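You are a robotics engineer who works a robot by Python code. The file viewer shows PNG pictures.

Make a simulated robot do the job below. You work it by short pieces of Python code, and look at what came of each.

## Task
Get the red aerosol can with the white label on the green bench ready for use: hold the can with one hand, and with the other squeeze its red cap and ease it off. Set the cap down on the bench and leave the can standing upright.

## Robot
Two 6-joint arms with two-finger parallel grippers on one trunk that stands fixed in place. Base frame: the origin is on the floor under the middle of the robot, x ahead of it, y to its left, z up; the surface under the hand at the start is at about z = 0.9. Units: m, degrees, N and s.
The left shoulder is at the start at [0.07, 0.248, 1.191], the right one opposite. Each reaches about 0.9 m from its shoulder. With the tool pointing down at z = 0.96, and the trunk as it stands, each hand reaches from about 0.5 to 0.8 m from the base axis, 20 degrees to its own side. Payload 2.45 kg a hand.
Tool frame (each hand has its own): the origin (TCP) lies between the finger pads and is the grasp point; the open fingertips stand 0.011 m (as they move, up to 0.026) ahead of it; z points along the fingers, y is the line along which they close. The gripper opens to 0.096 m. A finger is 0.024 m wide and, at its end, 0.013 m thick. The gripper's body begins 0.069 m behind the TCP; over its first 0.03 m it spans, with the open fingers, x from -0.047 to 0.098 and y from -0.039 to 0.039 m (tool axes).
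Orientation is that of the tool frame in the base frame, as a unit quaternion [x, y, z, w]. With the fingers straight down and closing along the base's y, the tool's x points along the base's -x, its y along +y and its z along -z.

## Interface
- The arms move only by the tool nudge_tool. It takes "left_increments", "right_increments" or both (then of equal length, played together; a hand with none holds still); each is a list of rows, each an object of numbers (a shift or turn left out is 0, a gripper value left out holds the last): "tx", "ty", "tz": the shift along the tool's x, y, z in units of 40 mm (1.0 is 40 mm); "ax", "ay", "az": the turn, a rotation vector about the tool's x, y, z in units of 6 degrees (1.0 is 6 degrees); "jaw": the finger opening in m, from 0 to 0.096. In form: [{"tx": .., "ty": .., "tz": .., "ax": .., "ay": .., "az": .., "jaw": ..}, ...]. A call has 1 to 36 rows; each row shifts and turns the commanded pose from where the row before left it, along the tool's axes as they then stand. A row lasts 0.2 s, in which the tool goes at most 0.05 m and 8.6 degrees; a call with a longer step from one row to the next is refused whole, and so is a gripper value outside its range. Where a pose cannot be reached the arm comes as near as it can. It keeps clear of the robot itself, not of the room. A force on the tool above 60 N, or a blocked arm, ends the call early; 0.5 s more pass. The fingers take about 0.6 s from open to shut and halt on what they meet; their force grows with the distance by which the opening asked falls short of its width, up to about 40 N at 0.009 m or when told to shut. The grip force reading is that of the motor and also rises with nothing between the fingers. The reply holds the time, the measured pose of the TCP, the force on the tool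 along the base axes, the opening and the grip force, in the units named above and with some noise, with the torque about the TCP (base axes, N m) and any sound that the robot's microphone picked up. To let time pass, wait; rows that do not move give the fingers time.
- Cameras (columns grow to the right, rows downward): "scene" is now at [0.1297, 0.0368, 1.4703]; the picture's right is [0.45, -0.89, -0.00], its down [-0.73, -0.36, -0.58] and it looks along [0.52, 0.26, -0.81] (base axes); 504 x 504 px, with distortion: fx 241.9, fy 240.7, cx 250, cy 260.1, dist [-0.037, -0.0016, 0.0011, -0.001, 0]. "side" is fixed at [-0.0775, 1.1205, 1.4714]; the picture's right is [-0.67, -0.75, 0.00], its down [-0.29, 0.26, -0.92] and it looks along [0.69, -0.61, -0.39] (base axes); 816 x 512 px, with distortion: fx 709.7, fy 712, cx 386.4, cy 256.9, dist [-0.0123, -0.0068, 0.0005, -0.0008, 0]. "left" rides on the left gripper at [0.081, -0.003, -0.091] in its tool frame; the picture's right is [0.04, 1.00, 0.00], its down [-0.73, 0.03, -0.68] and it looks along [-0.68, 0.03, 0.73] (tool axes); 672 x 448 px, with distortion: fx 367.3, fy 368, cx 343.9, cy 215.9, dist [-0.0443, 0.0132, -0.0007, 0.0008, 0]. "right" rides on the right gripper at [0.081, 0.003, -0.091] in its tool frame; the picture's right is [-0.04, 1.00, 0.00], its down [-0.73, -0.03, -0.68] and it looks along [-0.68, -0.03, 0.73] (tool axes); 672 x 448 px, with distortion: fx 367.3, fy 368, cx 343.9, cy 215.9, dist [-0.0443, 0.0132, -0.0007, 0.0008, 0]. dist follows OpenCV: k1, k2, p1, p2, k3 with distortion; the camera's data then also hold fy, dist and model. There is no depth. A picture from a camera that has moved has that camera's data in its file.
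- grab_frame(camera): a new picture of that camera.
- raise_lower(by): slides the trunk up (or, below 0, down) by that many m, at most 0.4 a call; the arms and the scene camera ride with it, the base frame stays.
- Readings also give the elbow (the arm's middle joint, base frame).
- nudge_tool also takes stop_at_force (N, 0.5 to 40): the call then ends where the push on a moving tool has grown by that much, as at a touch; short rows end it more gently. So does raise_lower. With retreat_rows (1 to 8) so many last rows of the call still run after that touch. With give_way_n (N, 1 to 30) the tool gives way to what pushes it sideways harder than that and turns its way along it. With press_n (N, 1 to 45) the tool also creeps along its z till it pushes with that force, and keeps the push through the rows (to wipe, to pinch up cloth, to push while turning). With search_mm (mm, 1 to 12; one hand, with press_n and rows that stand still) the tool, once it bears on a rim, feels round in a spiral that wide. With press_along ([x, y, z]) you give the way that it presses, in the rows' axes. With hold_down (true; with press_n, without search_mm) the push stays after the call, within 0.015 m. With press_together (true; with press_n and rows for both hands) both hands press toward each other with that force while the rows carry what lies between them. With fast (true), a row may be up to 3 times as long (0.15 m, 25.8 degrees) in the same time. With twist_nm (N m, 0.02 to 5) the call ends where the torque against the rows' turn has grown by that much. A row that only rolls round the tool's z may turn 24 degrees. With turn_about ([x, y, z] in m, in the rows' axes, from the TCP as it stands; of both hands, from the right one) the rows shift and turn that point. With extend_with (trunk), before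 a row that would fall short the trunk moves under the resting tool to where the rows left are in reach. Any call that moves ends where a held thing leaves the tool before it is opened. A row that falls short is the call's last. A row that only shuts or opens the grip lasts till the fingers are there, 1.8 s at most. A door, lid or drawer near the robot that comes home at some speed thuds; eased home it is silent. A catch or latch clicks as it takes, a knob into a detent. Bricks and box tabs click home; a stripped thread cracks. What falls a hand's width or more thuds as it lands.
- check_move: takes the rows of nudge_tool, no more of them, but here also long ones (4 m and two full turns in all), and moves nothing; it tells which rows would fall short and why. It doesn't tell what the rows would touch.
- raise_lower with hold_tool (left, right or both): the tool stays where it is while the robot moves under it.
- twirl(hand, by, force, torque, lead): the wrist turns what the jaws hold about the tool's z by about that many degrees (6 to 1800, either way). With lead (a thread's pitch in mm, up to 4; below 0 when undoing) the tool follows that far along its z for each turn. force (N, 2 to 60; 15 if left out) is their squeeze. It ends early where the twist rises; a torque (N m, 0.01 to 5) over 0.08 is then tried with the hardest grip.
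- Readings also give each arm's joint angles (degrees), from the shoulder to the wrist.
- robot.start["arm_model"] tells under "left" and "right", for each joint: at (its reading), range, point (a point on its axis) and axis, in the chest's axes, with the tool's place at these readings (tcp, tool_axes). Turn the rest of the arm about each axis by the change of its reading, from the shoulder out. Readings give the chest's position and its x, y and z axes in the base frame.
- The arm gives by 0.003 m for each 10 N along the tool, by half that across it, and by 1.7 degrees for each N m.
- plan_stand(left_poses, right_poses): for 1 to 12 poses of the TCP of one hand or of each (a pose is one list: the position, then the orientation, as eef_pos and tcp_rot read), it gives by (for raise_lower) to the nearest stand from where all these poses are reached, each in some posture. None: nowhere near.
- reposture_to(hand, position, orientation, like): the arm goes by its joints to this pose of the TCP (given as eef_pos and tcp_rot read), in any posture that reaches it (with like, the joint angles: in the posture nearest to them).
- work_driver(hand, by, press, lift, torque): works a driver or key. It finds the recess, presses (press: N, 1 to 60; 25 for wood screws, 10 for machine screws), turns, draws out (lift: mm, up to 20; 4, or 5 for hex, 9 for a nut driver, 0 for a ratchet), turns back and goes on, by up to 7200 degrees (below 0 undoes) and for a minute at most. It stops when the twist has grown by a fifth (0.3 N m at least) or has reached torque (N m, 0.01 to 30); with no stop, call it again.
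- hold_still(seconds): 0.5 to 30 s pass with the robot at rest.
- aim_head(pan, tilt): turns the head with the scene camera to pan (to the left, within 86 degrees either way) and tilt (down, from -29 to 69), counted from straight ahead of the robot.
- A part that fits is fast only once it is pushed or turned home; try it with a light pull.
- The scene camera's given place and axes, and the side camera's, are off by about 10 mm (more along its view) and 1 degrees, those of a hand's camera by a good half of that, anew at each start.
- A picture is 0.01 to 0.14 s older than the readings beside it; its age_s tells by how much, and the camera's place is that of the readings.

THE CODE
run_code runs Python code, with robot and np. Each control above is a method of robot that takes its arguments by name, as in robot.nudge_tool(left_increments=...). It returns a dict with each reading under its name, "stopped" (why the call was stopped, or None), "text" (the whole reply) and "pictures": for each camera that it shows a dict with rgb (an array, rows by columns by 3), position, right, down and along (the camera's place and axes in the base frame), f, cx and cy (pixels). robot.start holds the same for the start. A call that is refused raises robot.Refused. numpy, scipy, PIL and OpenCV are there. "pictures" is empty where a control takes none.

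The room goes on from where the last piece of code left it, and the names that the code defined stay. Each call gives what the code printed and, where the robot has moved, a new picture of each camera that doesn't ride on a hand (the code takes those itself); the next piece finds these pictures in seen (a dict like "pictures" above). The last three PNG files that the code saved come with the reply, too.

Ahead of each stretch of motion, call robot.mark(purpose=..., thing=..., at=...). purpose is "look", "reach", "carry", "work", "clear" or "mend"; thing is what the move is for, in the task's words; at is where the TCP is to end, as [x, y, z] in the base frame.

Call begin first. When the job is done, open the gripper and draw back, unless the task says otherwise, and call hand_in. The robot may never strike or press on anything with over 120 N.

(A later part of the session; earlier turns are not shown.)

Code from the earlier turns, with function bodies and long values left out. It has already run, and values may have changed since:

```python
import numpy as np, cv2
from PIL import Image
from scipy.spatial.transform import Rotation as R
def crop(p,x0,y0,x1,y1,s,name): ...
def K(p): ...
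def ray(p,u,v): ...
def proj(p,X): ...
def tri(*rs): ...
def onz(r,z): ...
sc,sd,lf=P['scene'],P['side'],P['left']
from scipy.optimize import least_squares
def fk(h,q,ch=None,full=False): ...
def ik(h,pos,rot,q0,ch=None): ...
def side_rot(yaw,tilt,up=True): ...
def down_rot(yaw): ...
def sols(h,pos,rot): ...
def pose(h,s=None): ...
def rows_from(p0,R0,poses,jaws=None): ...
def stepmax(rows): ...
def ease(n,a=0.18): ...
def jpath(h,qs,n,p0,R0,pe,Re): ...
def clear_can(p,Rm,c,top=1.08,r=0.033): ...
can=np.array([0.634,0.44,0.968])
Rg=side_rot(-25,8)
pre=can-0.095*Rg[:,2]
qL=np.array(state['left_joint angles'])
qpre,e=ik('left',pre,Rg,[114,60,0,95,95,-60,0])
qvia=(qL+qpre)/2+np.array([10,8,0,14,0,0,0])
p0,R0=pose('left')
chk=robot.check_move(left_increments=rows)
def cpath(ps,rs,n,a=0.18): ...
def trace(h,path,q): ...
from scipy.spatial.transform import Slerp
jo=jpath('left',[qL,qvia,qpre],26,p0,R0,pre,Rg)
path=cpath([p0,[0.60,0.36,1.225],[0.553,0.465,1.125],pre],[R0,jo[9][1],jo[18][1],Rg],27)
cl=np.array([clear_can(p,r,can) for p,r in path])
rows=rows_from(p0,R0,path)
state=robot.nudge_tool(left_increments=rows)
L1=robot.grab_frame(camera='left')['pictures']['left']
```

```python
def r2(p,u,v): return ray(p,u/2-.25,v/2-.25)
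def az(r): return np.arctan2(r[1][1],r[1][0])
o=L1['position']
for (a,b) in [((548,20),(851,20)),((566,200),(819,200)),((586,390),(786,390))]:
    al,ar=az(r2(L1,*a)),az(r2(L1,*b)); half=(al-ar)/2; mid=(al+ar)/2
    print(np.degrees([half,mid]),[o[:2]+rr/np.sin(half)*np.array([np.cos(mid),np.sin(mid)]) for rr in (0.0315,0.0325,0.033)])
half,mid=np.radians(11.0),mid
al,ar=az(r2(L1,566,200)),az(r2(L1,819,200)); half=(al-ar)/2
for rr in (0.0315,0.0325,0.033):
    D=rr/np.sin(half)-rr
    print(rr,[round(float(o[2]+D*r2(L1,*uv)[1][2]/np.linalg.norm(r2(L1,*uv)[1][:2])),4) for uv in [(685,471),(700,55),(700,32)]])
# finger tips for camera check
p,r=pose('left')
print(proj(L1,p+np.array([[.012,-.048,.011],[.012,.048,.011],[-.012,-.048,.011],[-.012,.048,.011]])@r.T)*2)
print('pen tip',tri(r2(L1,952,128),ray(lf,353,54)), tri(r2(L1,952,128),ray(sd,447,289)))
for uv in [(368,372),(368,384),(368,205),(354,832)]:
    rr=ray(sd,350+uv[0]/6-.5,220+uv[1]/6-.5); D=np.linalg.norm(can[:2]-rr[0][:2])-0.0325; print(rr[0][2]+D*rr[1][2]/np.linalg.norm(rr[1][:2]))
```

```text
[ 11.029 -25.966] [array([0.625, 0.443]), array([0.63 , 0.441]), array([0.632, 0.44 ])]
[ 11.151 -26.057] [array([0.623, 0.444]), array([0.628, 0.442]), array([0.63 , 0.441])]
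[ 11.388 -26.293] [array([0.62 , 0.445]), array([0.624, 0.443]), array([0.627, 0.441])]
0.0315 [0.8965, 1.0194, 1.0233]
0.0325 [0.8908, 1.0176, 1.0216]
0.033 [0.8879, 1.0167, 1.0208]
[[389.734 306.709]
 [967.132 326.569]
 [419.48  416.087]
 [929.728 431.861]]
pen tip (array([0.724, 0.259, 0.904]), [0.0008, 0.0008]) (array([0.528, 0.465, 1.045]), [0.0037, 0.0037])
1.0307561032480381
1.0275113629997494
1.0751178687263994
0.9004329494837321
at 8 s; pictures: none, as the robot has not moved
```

```python
can=np.array([0.630,0.4445,0.968])
robot.mark(purpose='reach',thing='red aerosol can',at=can.tolist())
p0,R0=pose('left')
path=cpath([p0,can],[R0,Rg],7,0.35)
rows=rows_from(p0,R0,path)+[{'jaw':0.07},{'jaw':0.0}]
state=robot.nudge_tool(left_increments=rows); print(state['text'])
L2=robot.grab_frame(camera='left')['pictures']['left']
Image.fromarray(L2['rgb']).save('l.png')
```

```text
time: 11.3
left_eef_pos: [0.6308, 0.4444, 0.9679]
left_tcp_rot: [0.737, -0.16, 0.641, 0.144]
left_wrist_force: [-0.2, 0.7, -1.4]
left_mean force: [0.03, 0.12, -0.05]
left_moment: [-0.01, -0.01, -0.01]
left_width: 0.0649
left_grasp_force: 39.3
left_joint angles: [103.5, 43.2, 0.0, 89.3, 110.1, -70.0, 6.9]
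left_elbow: [0.3441, 0.5057, 1.297]
right_eef_pos: [0.5632, -0.2473, 1.2601]
right_tcp_rot: [0.0, 1.0, -0.001, -0.001]
right_wrist_force: [0.2, -0.5, -1.1]
right_mean force: [0.1, -0.02, 0.07]
right_moment: [-0.02, 0.01, -0.03]
right_width: 0.0959
right_grasp_force: 0.1
right_joint angles: [153.2, 0.1, 0.0, 90.4, -0.1, -62.7, 0.0]
right_elbow: [0.2683, -0.2484, 1.5838]
left joints allow a turn about the tool's z of: [180.0, -160.0]
trunk travel left (down, up): [-0.745, 0.095]
chest position: [0.0048, 0.0014, 1.26]
chest axes: [[1.0, 0.0, -0.0042], [0.0, 1.0, -0.0015], [0.0042, 0.0015, 1.0]]
head pan, tilt: [26.7, 54.1]
at 11 s; pictures: scene, side, l.png
```

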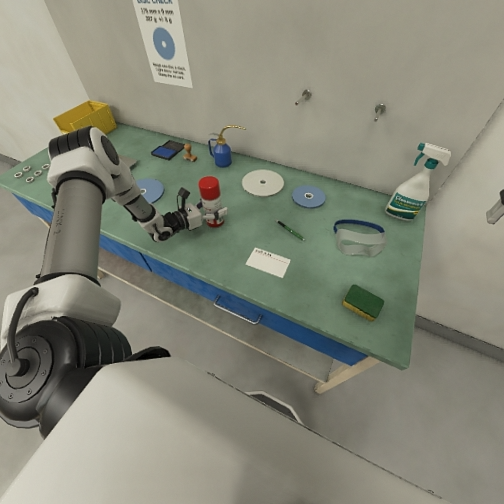

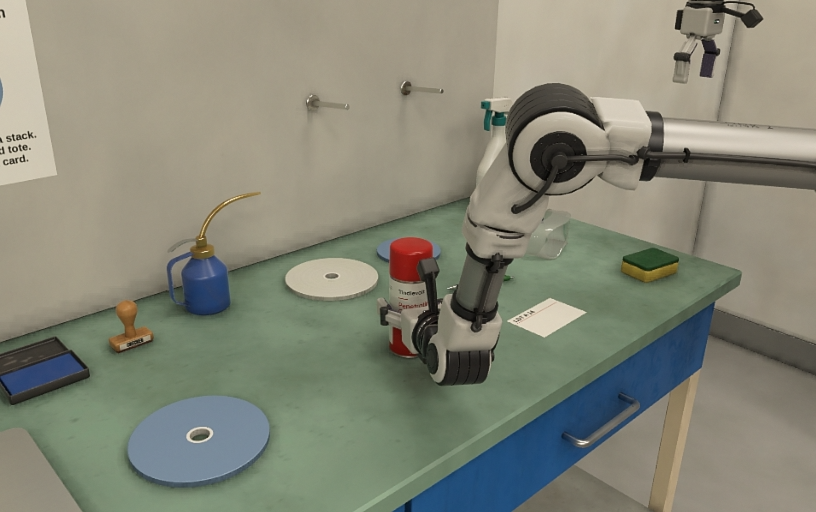

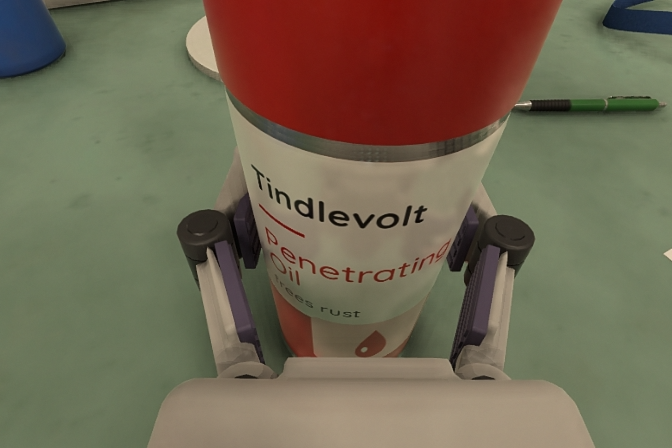

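```python
Lgrip=pose('left'); o=L2['position']
for (a,b) in [((204,5),(560,5)),((226,88),(513,108)),((243,175),(487,172))]:
    al,ar=az(ray(L2,*a)),az(ray(L2,*b)); half=(al-ar)/2; mid=(al+ar)/2
    print(np.degrees([half,mid]),o[:2]+0.033/np.sin(half)*np.array([np.cos(mid),np.sin(mid)]),0.033/np.sin(half))
D=0.033/np.sin(half)-0.033
print(o,[round(float(o[2]+D*ray(L2,*uv)[1][2]/np.linalg.norm(ray(L2,*uv)[1][:2])),4) for uv in [(372,163),(372,145)]])
CH=np.array(state['chest position']); CA=np.array(state['chest axes']).T
qL=np.array(state['left_joint angles']); qR=np.array(state['right_joint angles'])
mid=np.array([0.60,-0.01,1.01]); Rm=side_rot(-72,8)
capT=mid+[0,0,1.056-0.968]; Rc=side_rot(90,60)
pl,Rl=pose('left'); pr,Rr_=pose('right')
n=24
pathL=cpath([pl,pl+[-0.002,-0.02,0.035],[0.612,0.22,1.02],mid],[Rl,side_rot(-27,8),side_rot(-50,8),Rm],n)
preC=capT-0.10*Rc[:,2]
pathR=cpath([pr,preC],[Rr_,Rc],n)
print(np.round(trace('left',pathL,qL))[::3]); print(np.round(trace('right',pathR,qR))[::3])
rowsL=rows_from(pl,Rl,pathL); rowsR=rows_from(pr,Rr_,pathR); print(stepmax(rowsL),stepmax(rowsR))
print(np.array([p for p,r in pathL]).T)
print(np.array([clear_can(p,r,pathL[i][0],top=pathL[i][0][2]+0.112)[0] for i,(p,r) in enumerate(pathR)]))
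ext=rows_from(preC,Rc,cpath([preC,capT],[Rc,Rc],5))
print(robot.check_move(left_increments=rowsL+[{}]*5,right_increments=rowsR+ext)['text'])
```

```text
[ 24.229 -30.077] [0.629 0.44 ] 0.08041384999482296
[ 23.944 -30.315] [0.63  0.439] 0.0813127577797318
[ 24.429 -30.353] [0.628 0.44 ] 0.07979381840006007
[0.56 0.48 1.06] [1.0184, 1.0222]
[[104.  43.   0.  89. 110. -69.   7.   0.]
 [111.  44.   0.  95. 108. -65.   5.   0.]
 [112.  38.   0. 100. 107. -67.   3.   0.]
 [111.  30.   0. 103. 107. -70.   2.   0.]
 [110.  20.   0. 103. 108. -73.   4.   0.]
 [109.  10.   0. 102. 110. -76.   6.   0.]
 [108.   1.   0.  99. 113. -78.   8.   0.]
 [107.  -7.   0.  95. 115. -79.  12.   0.]]
[[152.  -0.   0.  89.   0. -64.   1.   0.]
 [150.  -1.   0.  87.   5. -66.   9.   0.]
 [147.  -3.   0.  84.  11. -68.  20.   0.]
 [145.  -4.   0.  83.  17. -69.  31.   0.]
 [143.  -6.   0.  82.  23. -68.  41.   0.]
 [142.  -7.   0.  83.  30. -66.  52.   0.]
 [141.  -9.   0.  84.  37. -63.  61.   0.]
 [140. -11.   0.  85.  44. -60.  69.   0.]]
(np.float64(0.02559060139973268), np.float64(2.925358993354491)) (np.float64(0.009821524117976802), np.float64(4.489427379967294))
[[ 0.631  0.63   0.629  0.628  0.626  0.624  0.622  0.62   0.618  0.616  0.614  0.613  0.611  0.61   0.608  0.607  0.606  0.604  0.603  0.602  0.601  0.601
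   0.6    0.6  ]
 [ 0.442  0.437  0.428  0.414  0.396  0.375  0.352  0.328  0.302  0.277  0.252  0.228  0.205  0.182  0.16   0.137  0.114  0.091  0.069  0.046  0.024  0.007
  -0.004 -0.01 ]
 [ 0.974  0.987  1.001  1.006  1.009  1.012  1.015  1.017  1.018  1.019  1.02   1.02   1.02   1.02   1.02   1.019  1.018  1.018  1.016  1.015  1.013  1.012
   1.011  1.01 ]]
[0.616 0.603 0.585 0.56  0.532 0.501 0.469 0.436 0.402 0.369 0.337 0.307 0.278 0.25  0.223 0.196 0.171 0.146 0.122 0.1   0.081 0.071 0.065 0.061]
right hand would fall short: row 29 (row 29: the arm would meet the robot's body; short by 0.011 m and 0.0 degrees; the last pose is in reach with the trunk moved by 0.05 m; with extend_with the robot looks for a place from which the rows are in reach)
at 11 s; pictures: scene, side
```

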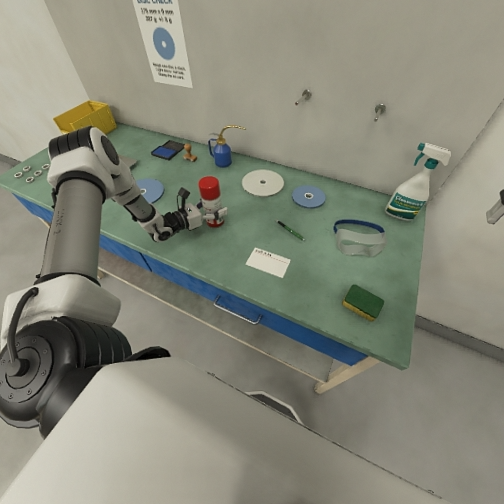

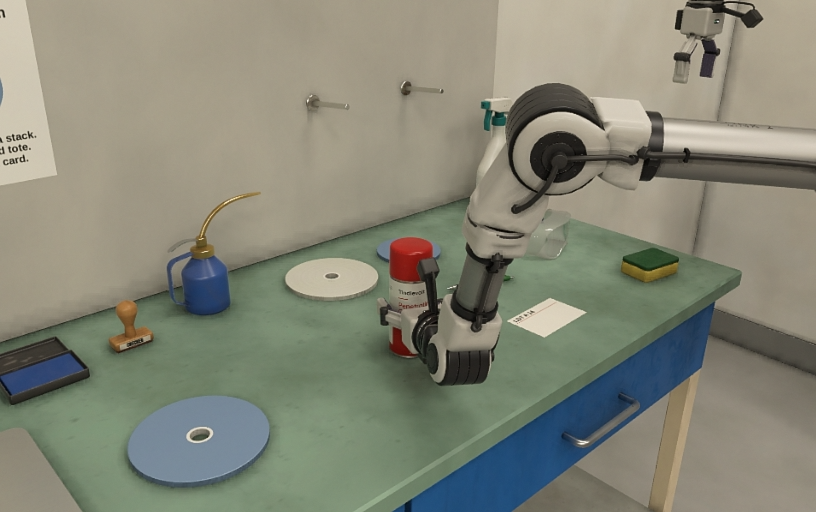

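```python
def plan(mid,yawL,yawR,tiltR,n=22,back=0.09):
    mid=np.array(mid); Rm=side_rot(yawL,8); Rc=side_rot(yawR,tiltR); capT=mid+[0,0,0.089]; preC=capT-back*Rc[:,2]
    pathL=cpath([pl,pl+[-0.002,-0.02,0.035],[(pl[0]+mid[0])/2,0.21,max(1.02,mid[2])],mid],[Rl,side_rot(-27,8),side_rot((yawL-25)/2,8),Rm],n)
    pathR=cpath([pr,preC],[Rr_,Rc],n)
    return rows_from(pl,Rl,pathL),rows_from(pr,Rr_,pathR),preC,capT,Rc,Rm
for mid,yl,yr,t in [([0.6,-0.04,1.01],-75,90,60),([0.6,-0.01,1.01],-72,90,50),([0.6,-0.03,1.01],-75,90,55),([0.63,-0.03,1.01],-75,90,60),([0.6,-0.05,1.01],-80,90,60)]:
    a,b,preC,capT,Rc,Rm=plan(mid,yl,yr,t)
    deep=capT+0.012*Rc[:,2]
    ext=rows_from(preC,Rc,[(deep,Rc),(capT+[0,0,0.07],Rc)])
    print(mid,yl,yr,t,robot.check_move(left_increments=a+[{}]*2,right_increments=b+ext)['text'])
    for pl_ in ([0.62,0.0,0.928],[0.63,-0.02,0.928]):
        ext=rows_from(preC,Rc,[(np.array(pl_),Rc)])
        print('   place',pl_,robot.check_move(right_increments=b+ext)['text'])
```

```text
[0.6, -0.04, 1.01] -75 90 60 every row is in reach
   place [0.62, 0.0, 0.928] every row is in reach
   place [0.63, -0.02, 0.928] every row is in reach
[0.6, -0.01, 1.01] -72 90 50 every row is in reach
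   place [0.62, 0.0, 0.928] every row is in reach
   place [0.63, -0.02, 0.928] every row is in reach
[0.6, -0.03, 1.01] -75 90 55 every row is in reach
   place [0.62, 0.0, 0.928] every row is in reach
   place [0.63, -0.02, 0.928] every row is in reach
[0.63, -0.03, 1.01] -75 90 60 every row is in reach
   place [0.62, 0.0, 0.928] every row is in reach
   place [0.63, -0.02, 0.928] every row is in reach
[0.6, -0.05, 1.01] -80 90 60 every row is in reach
   place [0.62, 0.0, 0.928] every row is in reach
   place [0.63, -0.02, 0.928] every row is in reach
at 11 s; pictures: scene, side
```

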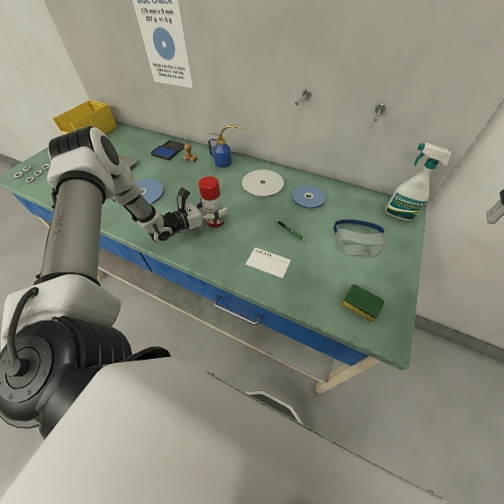

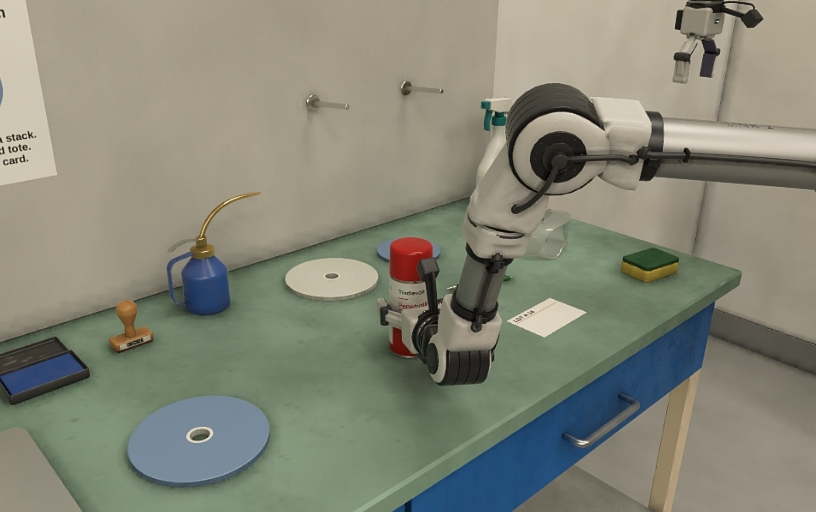

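```python
mid=np.array([0.605,-0.035,1.02])
a,b,preC,capT,Rc,Rm=plan(mid,-77,90,57,n=22,back=0.09)
ext=rows_from(preC,Rc,[(capT+0.012*Rc[:,2],Rc),(capT+[0,0,0.07],Rc)])
t=robot.check_move(left_increments=a+[{}]*2,right_increments=b+ext)['text']; print(t,stepmax(a),stepmax(b))
if t.startswith('every'):
    robot.mark(purpose='carry',thing='red aerosol can',at=mid.tolist())
    state=robot.nudge_tool(left_increments=a,right_increments=b); print(state['text'])
    R1=robot.grab_frame(camera='right')['pictures']['right']; L3=robot.grab_frame(camera='left')['pictures']['left']
    Image.fromarray(R1['rgb']).resize((1344,896),Image.BICUBIC).save('r.png'); Image.fromarray(L3['rgb']).save('l.png')
```

```text
every row is in reach (np.float64(0.029350496827140766), np.float64(3.3660262031065655)) (np.float64(0.009637494280153945), np.float64(4.935782017066799))
time: 16.9
left_eef_pos: [0.6016, -0.0354, 1.0186]
left_tcp_rot: [0.59, -0.473, 0.513, 0.407]
left_wrist_force: [-0.7, 0.0, -2.5]
left_moment: [0.01, -0.02, 0.01]
left_width: 0.0645
left_grasp_force: 39.0
left_joint angles: [107.0, -11.9, 0.0, 90.0, 111.9, -78.5, 16.4]
left_elbow: [0.4321, 0.1715, 1.3384]
right_eef_pos: [0.6032, -0.0845, 1.1842]
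right_tcp_rot: [0.679, 0.677, 0.201, -0.201]
right_wrist_force: [0.3, 0.8, -0.5]
right_moment: [0.0, 0.01, -0.03]
right_width: 0.0959
right_grasp_force: 0.0
right_joint angles: [140.2, -7.1, 0.0, 88.0, 46.6, -58.6, 67.2]
right_elbow: [0.3296, -0.2034, 1.5282]
left joints allow a turn about the tool's z of: [190.0, -150.0]
right joints allow a turn about the tool's z of: [100.0, -240.0]
trunk travel left (down, up): [-0.745, 0.095]
chest position: [0.0043, -0.0004, 1.2606]
chest axes: [[1.0, 0.0, -0.0047], [0.0, 1.0, 0.0001], [0.0047, -0.0001, 1.0]]
head pan, tilt: [26.7, 54.1]
at 17 s; pictures: scene, side, r.png, l.png
```

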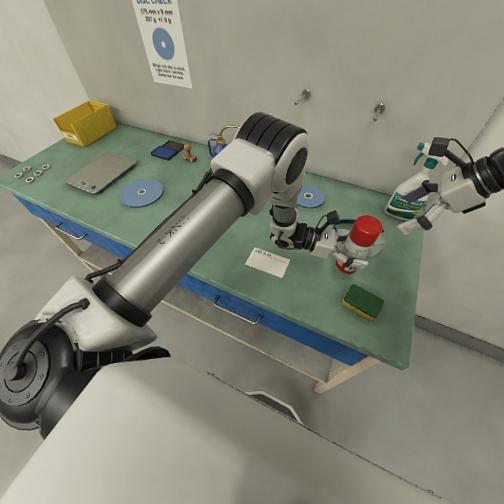

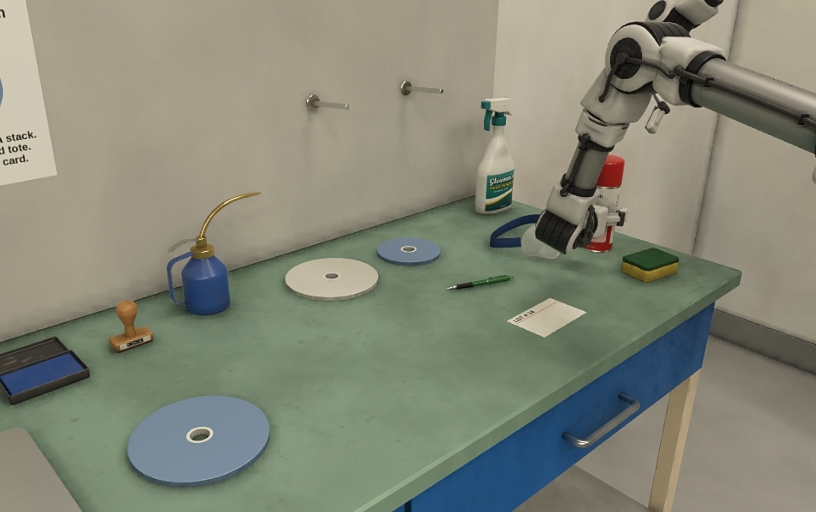

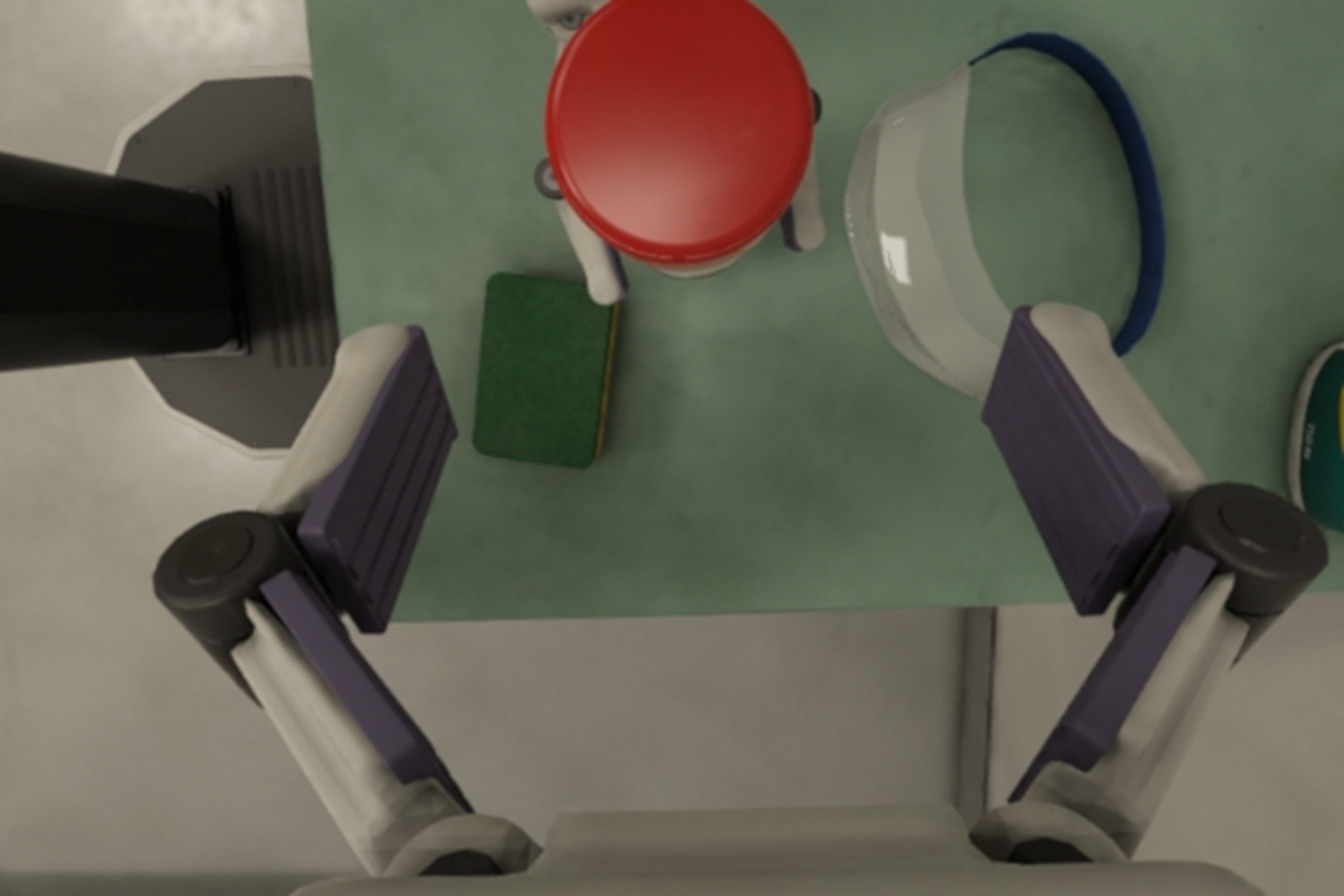

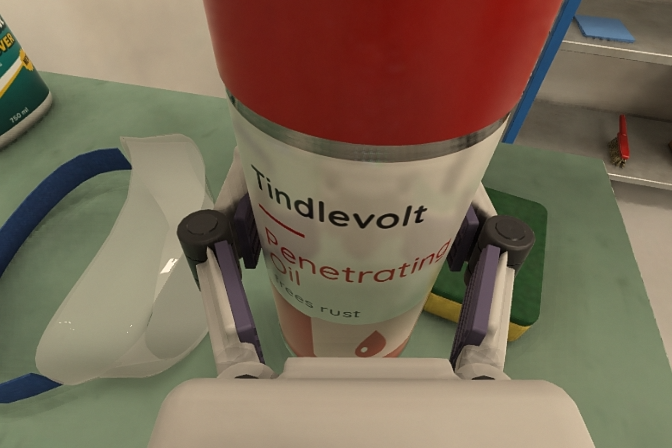

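```python
pl,Rl=pose('left'); pr,Rr_=pose('right')
im=R1['rgb'].astype(int)
m=((im[...,0]-im[...,1]>45)).astype(np.uint8)
cn=max(cv2.findContours(m,cv2.RETR_EXTERNAL,cv2.CHAIN_APPROX_NONE)[0],key=len)[:,0]; cn=cn[cn[:,1]>2]
ztop=pl[2]+0.109
for z in (ztop-0.01,ztop-0.004,ztop+0.002):
    pts=np.array([onz(ray(R1,*u),z)[:2] for u in cn.astype(float)])
    s=least_squares(lambda x:np.linalg.norm(pts-x[:2],axis=1)-x[2],[.6,-.03,.03]); print(z,np.round(s.x,4),np.abs(s.fun).max())
t1=onz(r2(R1,626,297),pl[2]+0.009);t2=onz(r2(R1,788,249),pl[2]+0.009); print('left tips',t1,t2,np.linalg.norm(t1-t2),Rl.T@((t1+t2)/2-pl))
print(R1['position'],pl)
print(proj(R1,pr+np.array([[.012,-.048,.011],[.012,.048,.011],[-.012,-.048,.011],[-.012,.048,.011]])@Rr_.T)*2)
for n_,uv in dict(s1=(590,283),s2=(595,465),g=(847,210),g2=(880,105),g3=(968,66)).items(): print(n_,onz(r2(R1,*uv),0.93))
crop(seen['scene'],320,190,420,290,8,'a.png'); crop(seen['side'],560,140,660,270,7,'b.png')
```

```text
1.1176 [ 0.604 -0.021  0.033] 0.0006395884697597901
1.1236 [ 0.604 -0.022  0.032] 0.0006192840764528279
1.1296 [ 0.604 -0.024  0.031] 0.000598979683065444
left tips [ 0.58  -0.06   1.028] [ 0.64  -0.045  1.028] 0.06269769349095825 [ 0.012 -0.004  0.017]
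[ 0.608 -0.065  1.307] [ 0.602 -0.035  1.019]
[[394.675 340.319]
 [958.574 320.446]
 [432.721 441.836]
 [932.348 426.168]]
s1 [ 0.552 -0.051  0.93 ]
s2 [ 0.549 -0.144  0.93 ]
g [ 0.681 -0.02   0.93 ]
g2 [0.697 0.029 0.93 ]
g3 [0.74  0.045 0.93 ]
at 17 s; pictures: a.png, b.png
```

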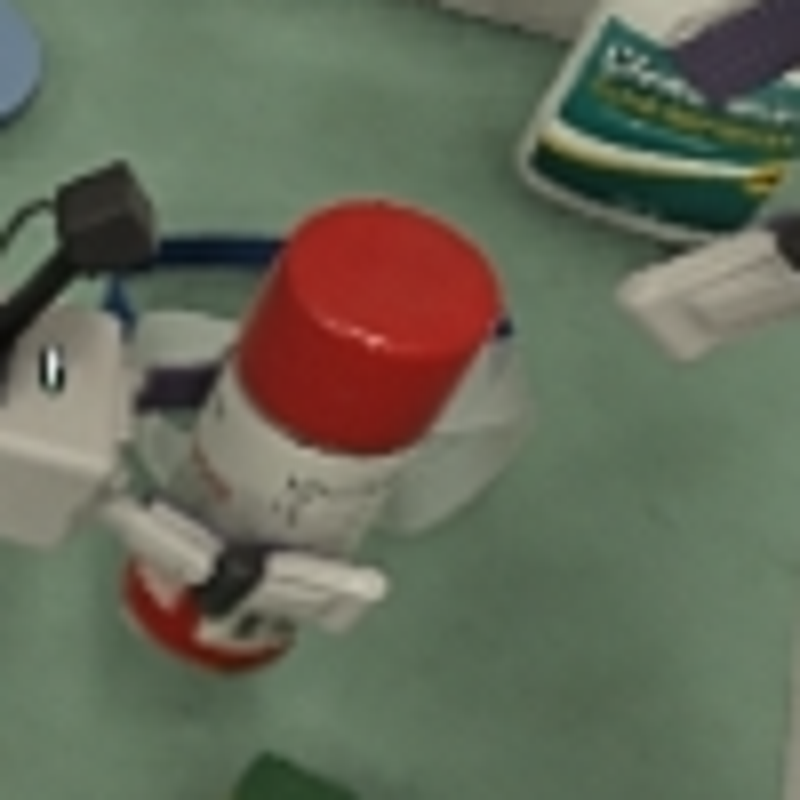

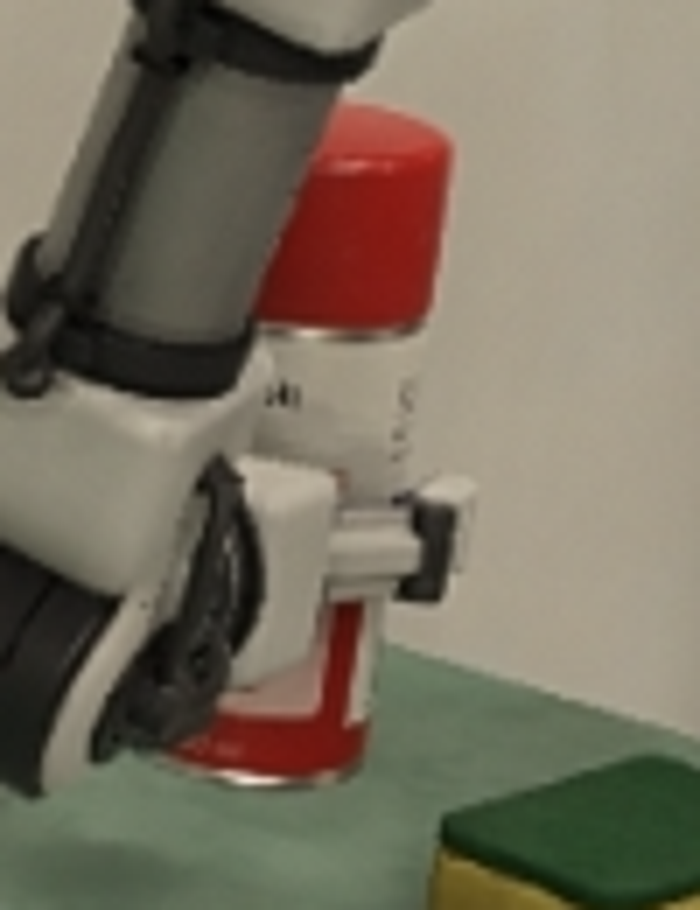

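```python
capT=np.array([0.5995,-0.026,1.108])
robot.mark(purpose='reach',thing='red cap',at=capT.tolist())
rows=rows_from(pr,Rr_,cpath([pr,capT],[Rr_,Rc],8,0.35))
rows[-2]['jaw']=0.082
t=robot.check_move(right_increments=rows)['text']; print(t)
if t.startswith('every'):
    state=robot.nudge_tool(right_increments=rows); print(state['text'])
    R2=robot.grab_frame(camera='right')['pictures']['right']; L4=robot.grab_frame(camera='left')['pictures']['left']; S=robot.grab_frame(camera='scene')['pictures']['scene']
    Image.fromarray(R2['rgb']).save('r.png'); Image.fromarray(L4['rgb']).save('l.png'); crop(S,320,180,430,290,8,'a.png')
```

```text
every row is in reach
time: 19.0
left_eef_pos: [0.6017, -0.0351, 1.0185]
left_tcp_rot: [0.59, -0.473, 0.513, 0.407]
left_wrist_force: [-0.7, 0.2, -3.4]
left_moment: [-0.04, -0.01, 0.0]
left_width: 0.0645
left_grasp_force: 39.3
left_joint angles: [107.0, -11.9, 0.0, 90.0, 111.9, -78.5, 16.4]
left_elbow: [0.4321, 0.1715, 1.3384]
right_eef_pos: [0.6001, -0.0254, 1.109]
right_tcp_rot: [0.675, 0.68, 0.203, -0.201]
right_wrist_force: [0.0, 0.1, -0.1]
right_moment: [0.03, 0.01, -0.03]
right_width: 0.0821
right_grasp_force: 0.0
right_joint angles: [133.1, -15.4, 0.0, 88.8, 58.4, -52.7, 60.3]
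right_elbow: [0.3573, -0.1507, 1.4834]
right joints allow a turn about the tool's z of: [110.0, -230.0]
trunk travel left (down, up): [-0.745, 0.095]
chest position: [0.0045, -0.0002, 1.2606]
chest axes: [[1.0, 0.0, -0.0049], [0.0, 1.0, -0.0001], [0.0049, 0.0001, 1.0]]
head pan, tilt: [26.7, 54.1]
at 19 s; pictures: scene, side, r.png, l.png, a.png
```

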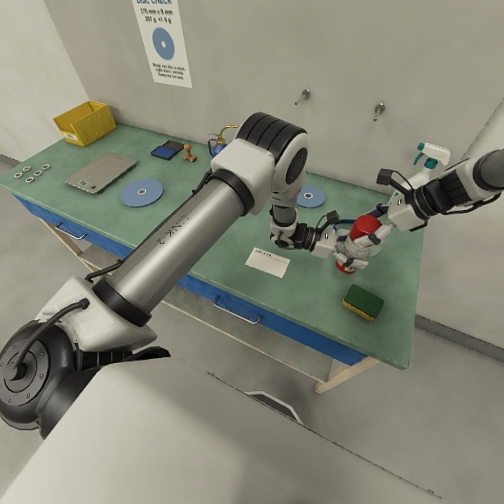

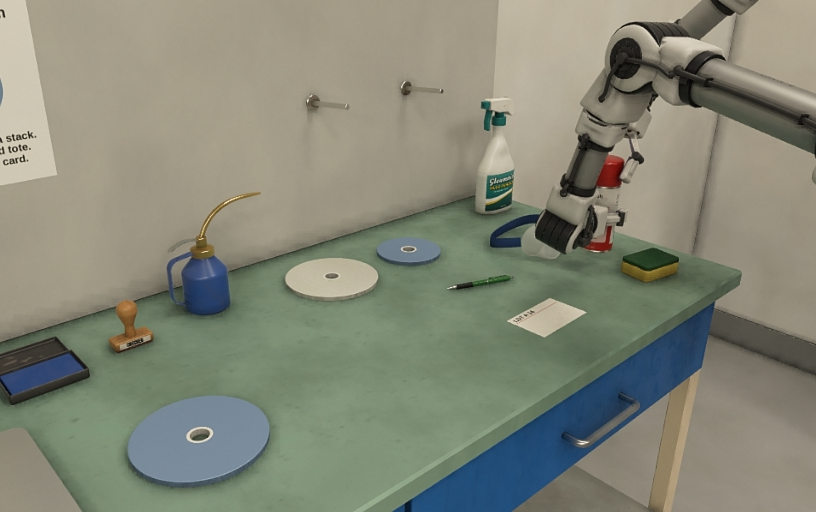

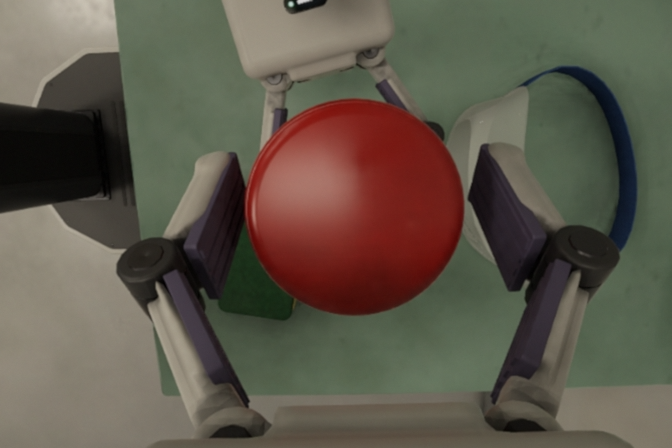

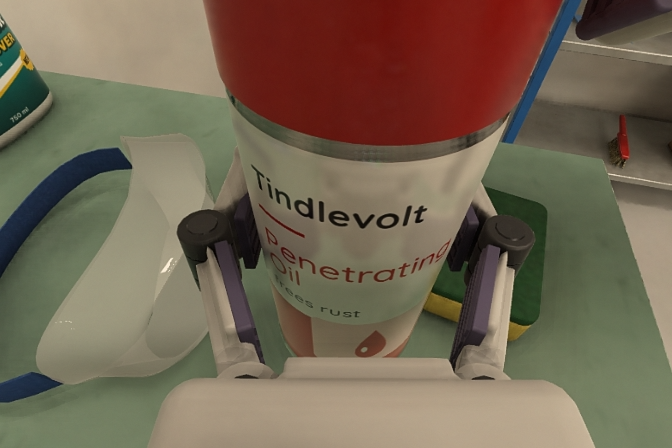

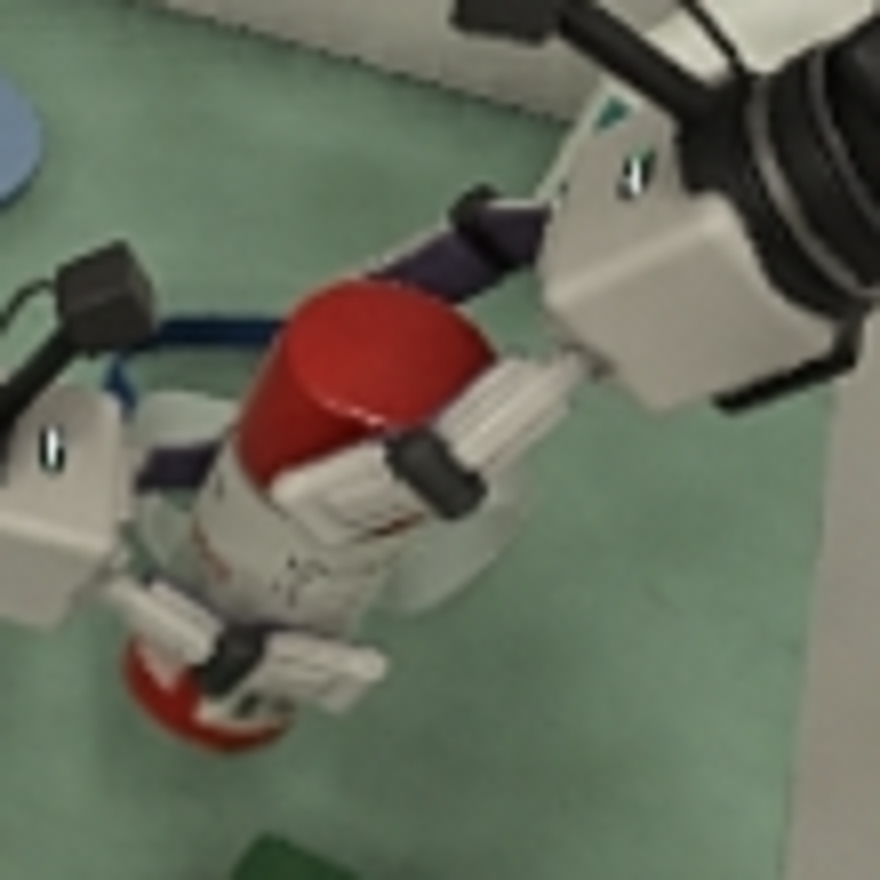

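```python
# correct the left camera by the offset seen on its own fingers (about 9 mm back along the view, 4 mm sideways)
Lc=dict(L4); Lc['position']=L4['position']-0.009*L4['along']-0.004*L4['right']
for C in (L4,Lc):
    o,d=ray(C,583,40); X=o+d*(0.559-o[0])/d[0]
    D=0.0805-0.033; o,d=ray(C,372,145); print('tip',X,'rim',o[2]+D*d[2]/np.linalg.norm(d[:2]))
crop(robot.grab_frame(camera='side')['pictures']['side'],580,130,660,220,10,'b.png')
crop(L4,480,0,672,140,5,'l.png')
```

```text
tip [ 0.559 -0.029  1.085] rim 1.0732231026147492
tip [ 0.559 -0.03   1.088] rim 1.080057102614749
at 19 s; pictures: b.png, l.png
```

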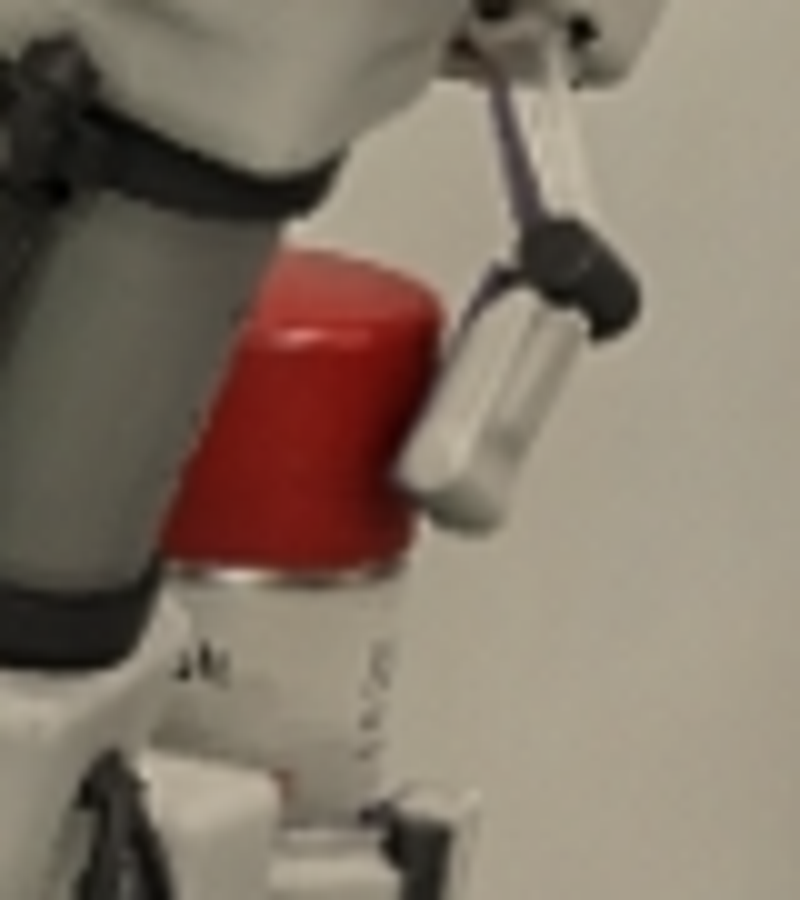

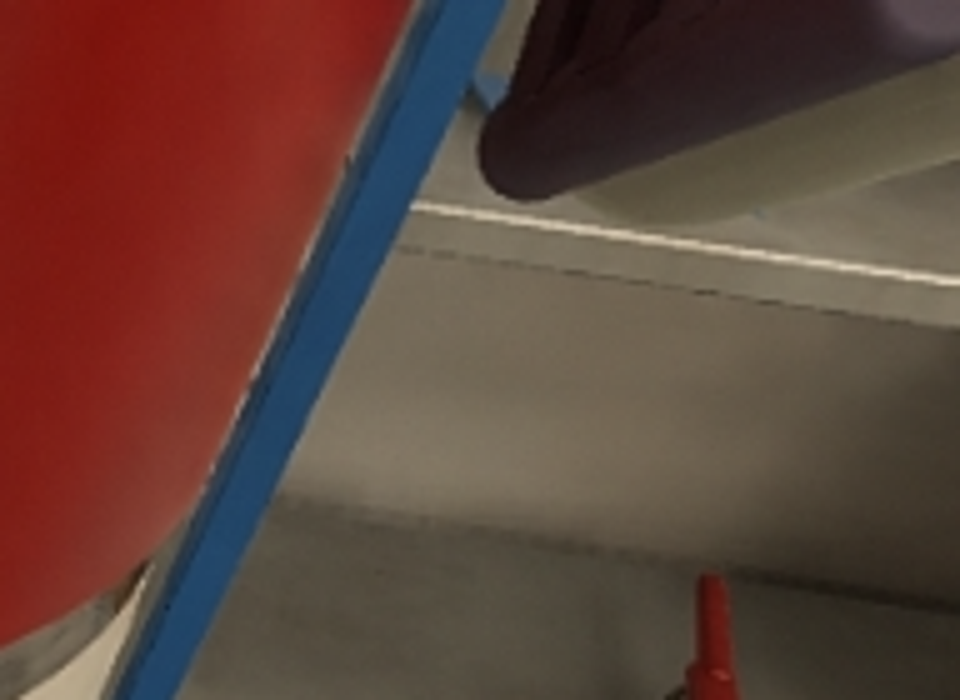

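```python
robot.mark(purpose='work',thing='red cap',at=(capT+[0,0,0.06]).tolist())
state=robot.nudge_tool(right_increments=[{'jaw':0.068},{'jaw':0.0}])
def brief(s):
    for k in ('stopped','left_eef_pos','left_tcp_rot','left_wrist_force','left_moment','left_width','right_eef_pos','right_tcp_rot','right_wrist_force','right_moment','right_width','right_grasp_force'): print(k,s[k],end='; ')
    print([l for l in s['text'].split('\n') if 'sound' in l.lower() or 'hear' in l.lower()])
brief(state)
if 0.055<state['right_width']<0.07 and np.linalg.norm(state['right_wrist_force'])<15:
    pr,Rr_=pose('right')
    zs=np.cumsum([.001,.0015]+[.002]*8)
    rows=rows_from(pr,Rr_,[(pr+[0,0,z],Rr_) for z in zs])
    state=robot.nudge_tool(right_increments=rows,stop_at_force=35); print(state['text'])
L5=robot.grab_frame(camera='left')['pictures']['left']; Image.fromarray(L5['rgb']).save('l.png')
Image.fromarray(robot.grab_frame(camera='right')['pictures']['right']['rgb']).save('r.png')
```

```text
stopped None; left_eef_pos [0.6023, -0.0352, 1.0172]; left_tcp_rot [0.592, -0.472, 0.511, 0.408]; left_wrist_force [3.9, -0.5, -4.8]; left_moment [0.04, 0.16, -0.03]; left_width 0.0645; right_eef_pos [0.5992, -0.0261, 1.1078]; right_tcp_rot [0.676, 0.679, 0.202, -0.204]; right_wrist_force [-3.2, -0.8, 1.4]; right_moment [0.01, 0.15, 0.02]; right_width 0.0648; right_grasp_force 39.8; []
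time: 22.9
left_eef_pos: [0.6018, -0.035, 1.0174]
left_tcp_rot: [0.59, -0.472, 0.513, 0.407]
left_wrist_force: [0.1, 0.7, -4.2]
left_moment: [-0.02, 0.0, 0.03]
left_width: 0.0645
left_grasp_force: 39.3
left_joint angles: [107.0, -11.9, 0.0, 90.0, 111.9, -78.5, 16.4]
left_elbow: [0.4321, 0.1715, 1.3384]
right_eef_pos: [0.6013, -0.025, 1.1269]
right_tcp_rot: [0.676, 0.679, 0.203, -0.202]
right_wrist_force: [-0.7, -0.8, -0.6]
right_moment: [-0.03, -0.01, -0.02]
right_width: 0.0648
right_grasp_force: 39.4
right_joint angles: [135.0, -15.2, 0.0, 88.5, 57.4, -54.4, 62.2]
right_elbow: [0.3489, -0.152, 1.4942]
right joints allow a turn about the tool's z of: [110.0, -230.0]
trunk travel left (down, up): [-0.745, 0.095]
chest position: [0.0047, -0.0003, 1.2606]
chest axes: [[1.0, 0.0, -0.0051], [0.0, 1.0, 0.0], [0.0051, 0.0, 1.0]]
head pan, tilt: [26.7, 54.1]
heard: pop
at 23 s; pictures: scene, side, l.png, r.png
```

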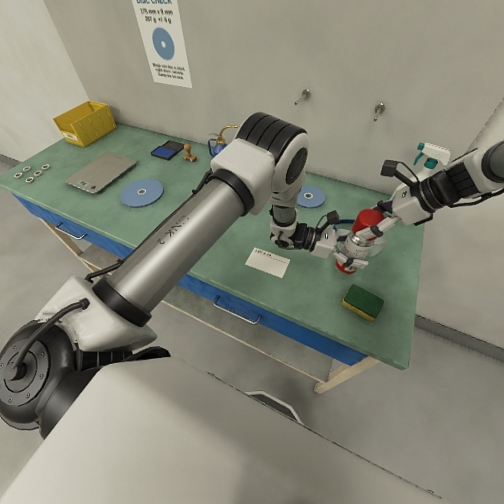

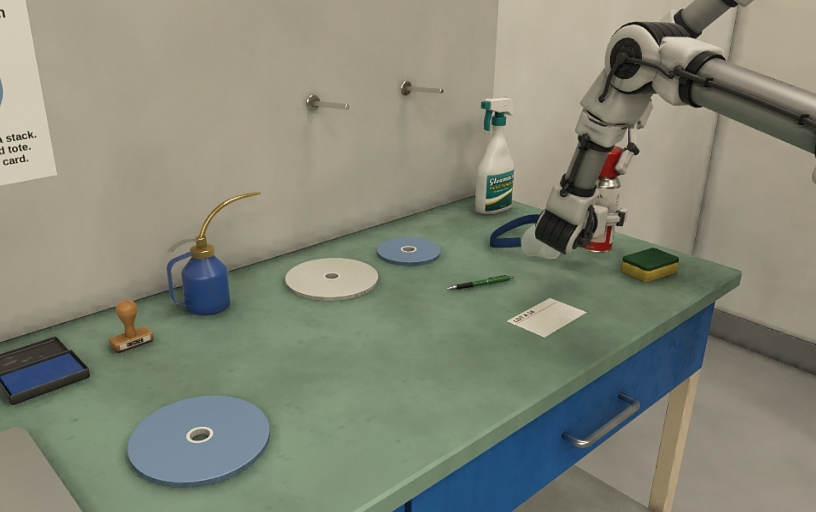

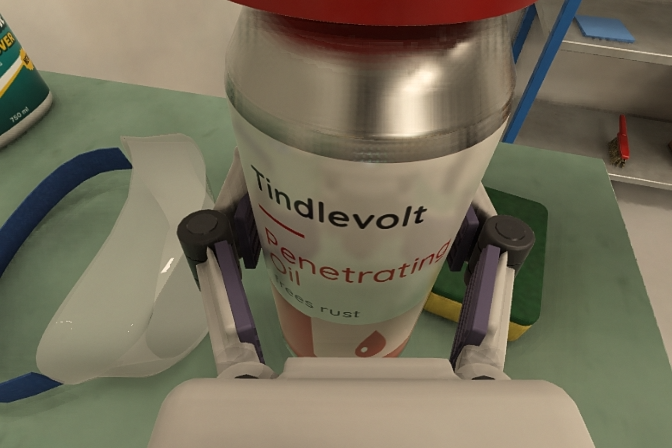

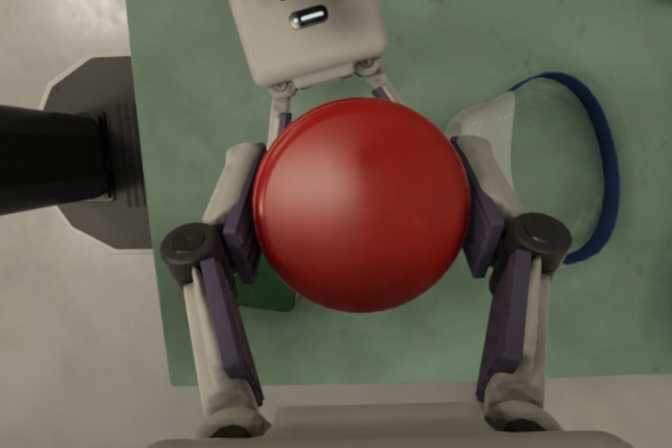

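```python
pr,Rr_=pose('right'); pl,Rl=pose('left')
up=np.array([0.601,-0.026,1.172])
rows=rows_from(pr,Rr_,cpath([pr,up],[Rr_,Rc],5,0.35))
state=robot.nudge_tool(right_increments=rows); brief(state)
L6=robot.grab_frame(camera='left')['pictures']['left']; Image.fromarray(L6['rgb']).save('l.png')
crop(robot.grab_frame(camera='side')['pictures']['side'],570,110,670,260,6,'b.png')
pr,Rr_=pose('right'); pl,Rl=pose('left')
home,Rh=Lgrip
n=24
pathL=cpath([pl,[0.612,0.21,1.02],home+[-0.002,-0.02,0.032],home+[0,0,0.006]],[Rl,side_rot(-51,8),side_rot(-27,8),Rh],n)
place=np.array([0.597,0.012,0.942])
pathR=[(pr,Rr_)]*7+cpath([pr,place],[Rr_,Rc],n-7,0.3)
a=rows_from(pl,Rl,pathL); b=rows_from(pr,Rr_,pathR)
print(np.array([np.r_[x[0],y[0]] for x,y in zip(pathL,pathR)]))
print(stepmax(a),stepmax(b))
dn=rows_from(place,Rc,[(place-[0,0,0.025],Rc)])
print(robot.check_move(left_increments=a+[{}],right_increments=b+dn)['text'])
```

```text
stopped None; left_eef_pos [0.6014, -0.0354, 1.0177]; left_tcp_rot [0.59, -0.473, 0.512, 0.408]; left_wrist_force [-0.3, -0.1, -2.8]; left_moment [-0.06, -0.02, -0.01]; left_width 0.0645; right_eef_pos [0.5993, -0.0274, 1.1726]; right_tcp_rot [0.677, 0.679, 0.199, -0.201]; right_wrist_force [-0.5, 0.8, 0.4]; right_moment [-0.01, 0.06, 0.02]; right_width 0.0648; right_grasp_force 39.4; []
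[[ 0.602 -0.029  1.018  0.599 -0.027  1.173]
 [ 0.602 -0.017  1.018  0.599 -0.027  1.173]
 [ 0.602 -0.     1.019  0.599 -0.027  1.173]
 [ 0.603  0.023  1.019  0.599 -0.027  1.173]
 [ 0.604  0.046  1.019  0.599 -0.027  1.173]
 [ 0.605  0.07   1.02   0.599 -0.027  1.173]
 [ 0.606  0.094  1.02   0.599 -0.027  1.173]
 [ 0.607  0.117  1.02   0.599 -0.027  1.168]
 [ 0.608  0.141  1.02   0.599 -0.025  1.161]
 [ 0.61   0.164  1.02   0.599 -0.023  1.15 ]
 [ 0.611  0.188  1.02   0.599 -0.021  1.135]
 [ 0.612  0.212  1.02   0.599 -0.018  1.118]
 [ 0.614  0.236  1.02   0.599 -0.015  1.101]
 [ 0.615  0.261  1.019  0.598 -0.012  1.083]
 [ 0.617  0.287  1.018  0.598 -0.009  1.066]
 [ 0.619  0.312  1.016  0.598 -0.006  1.049]
 [ 0.621  0.337  1.014  0.598 -0.003  1.031]
 [ 0.623  0.361  1.012  0.598 -0.     1.014]
 [ 0.625  0.384  1.009  0.598  0.003  0.997]
 [ 0.627  0.405  1.005  0.597  0.006  0.979]
 [ 0.629  0.423  1.     0.597  0.008  0.965]
 [ 0.63   0.434  0.991  0.597  0.01   0.954]
 [ 0.63   0.441  0.98   0.597  0.011  0.946]
 [ 0.631  0.444  0.974  0.597  0.012  0.942]]
(np.float64(0.025721659355492598), np.float64(2.96119859516379)) (np.float64(0.017543166874883224), np.float64(0.019690606897706325))
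every row is in reach
at 24 s; pictures: scene, side, l.png, b.png
```

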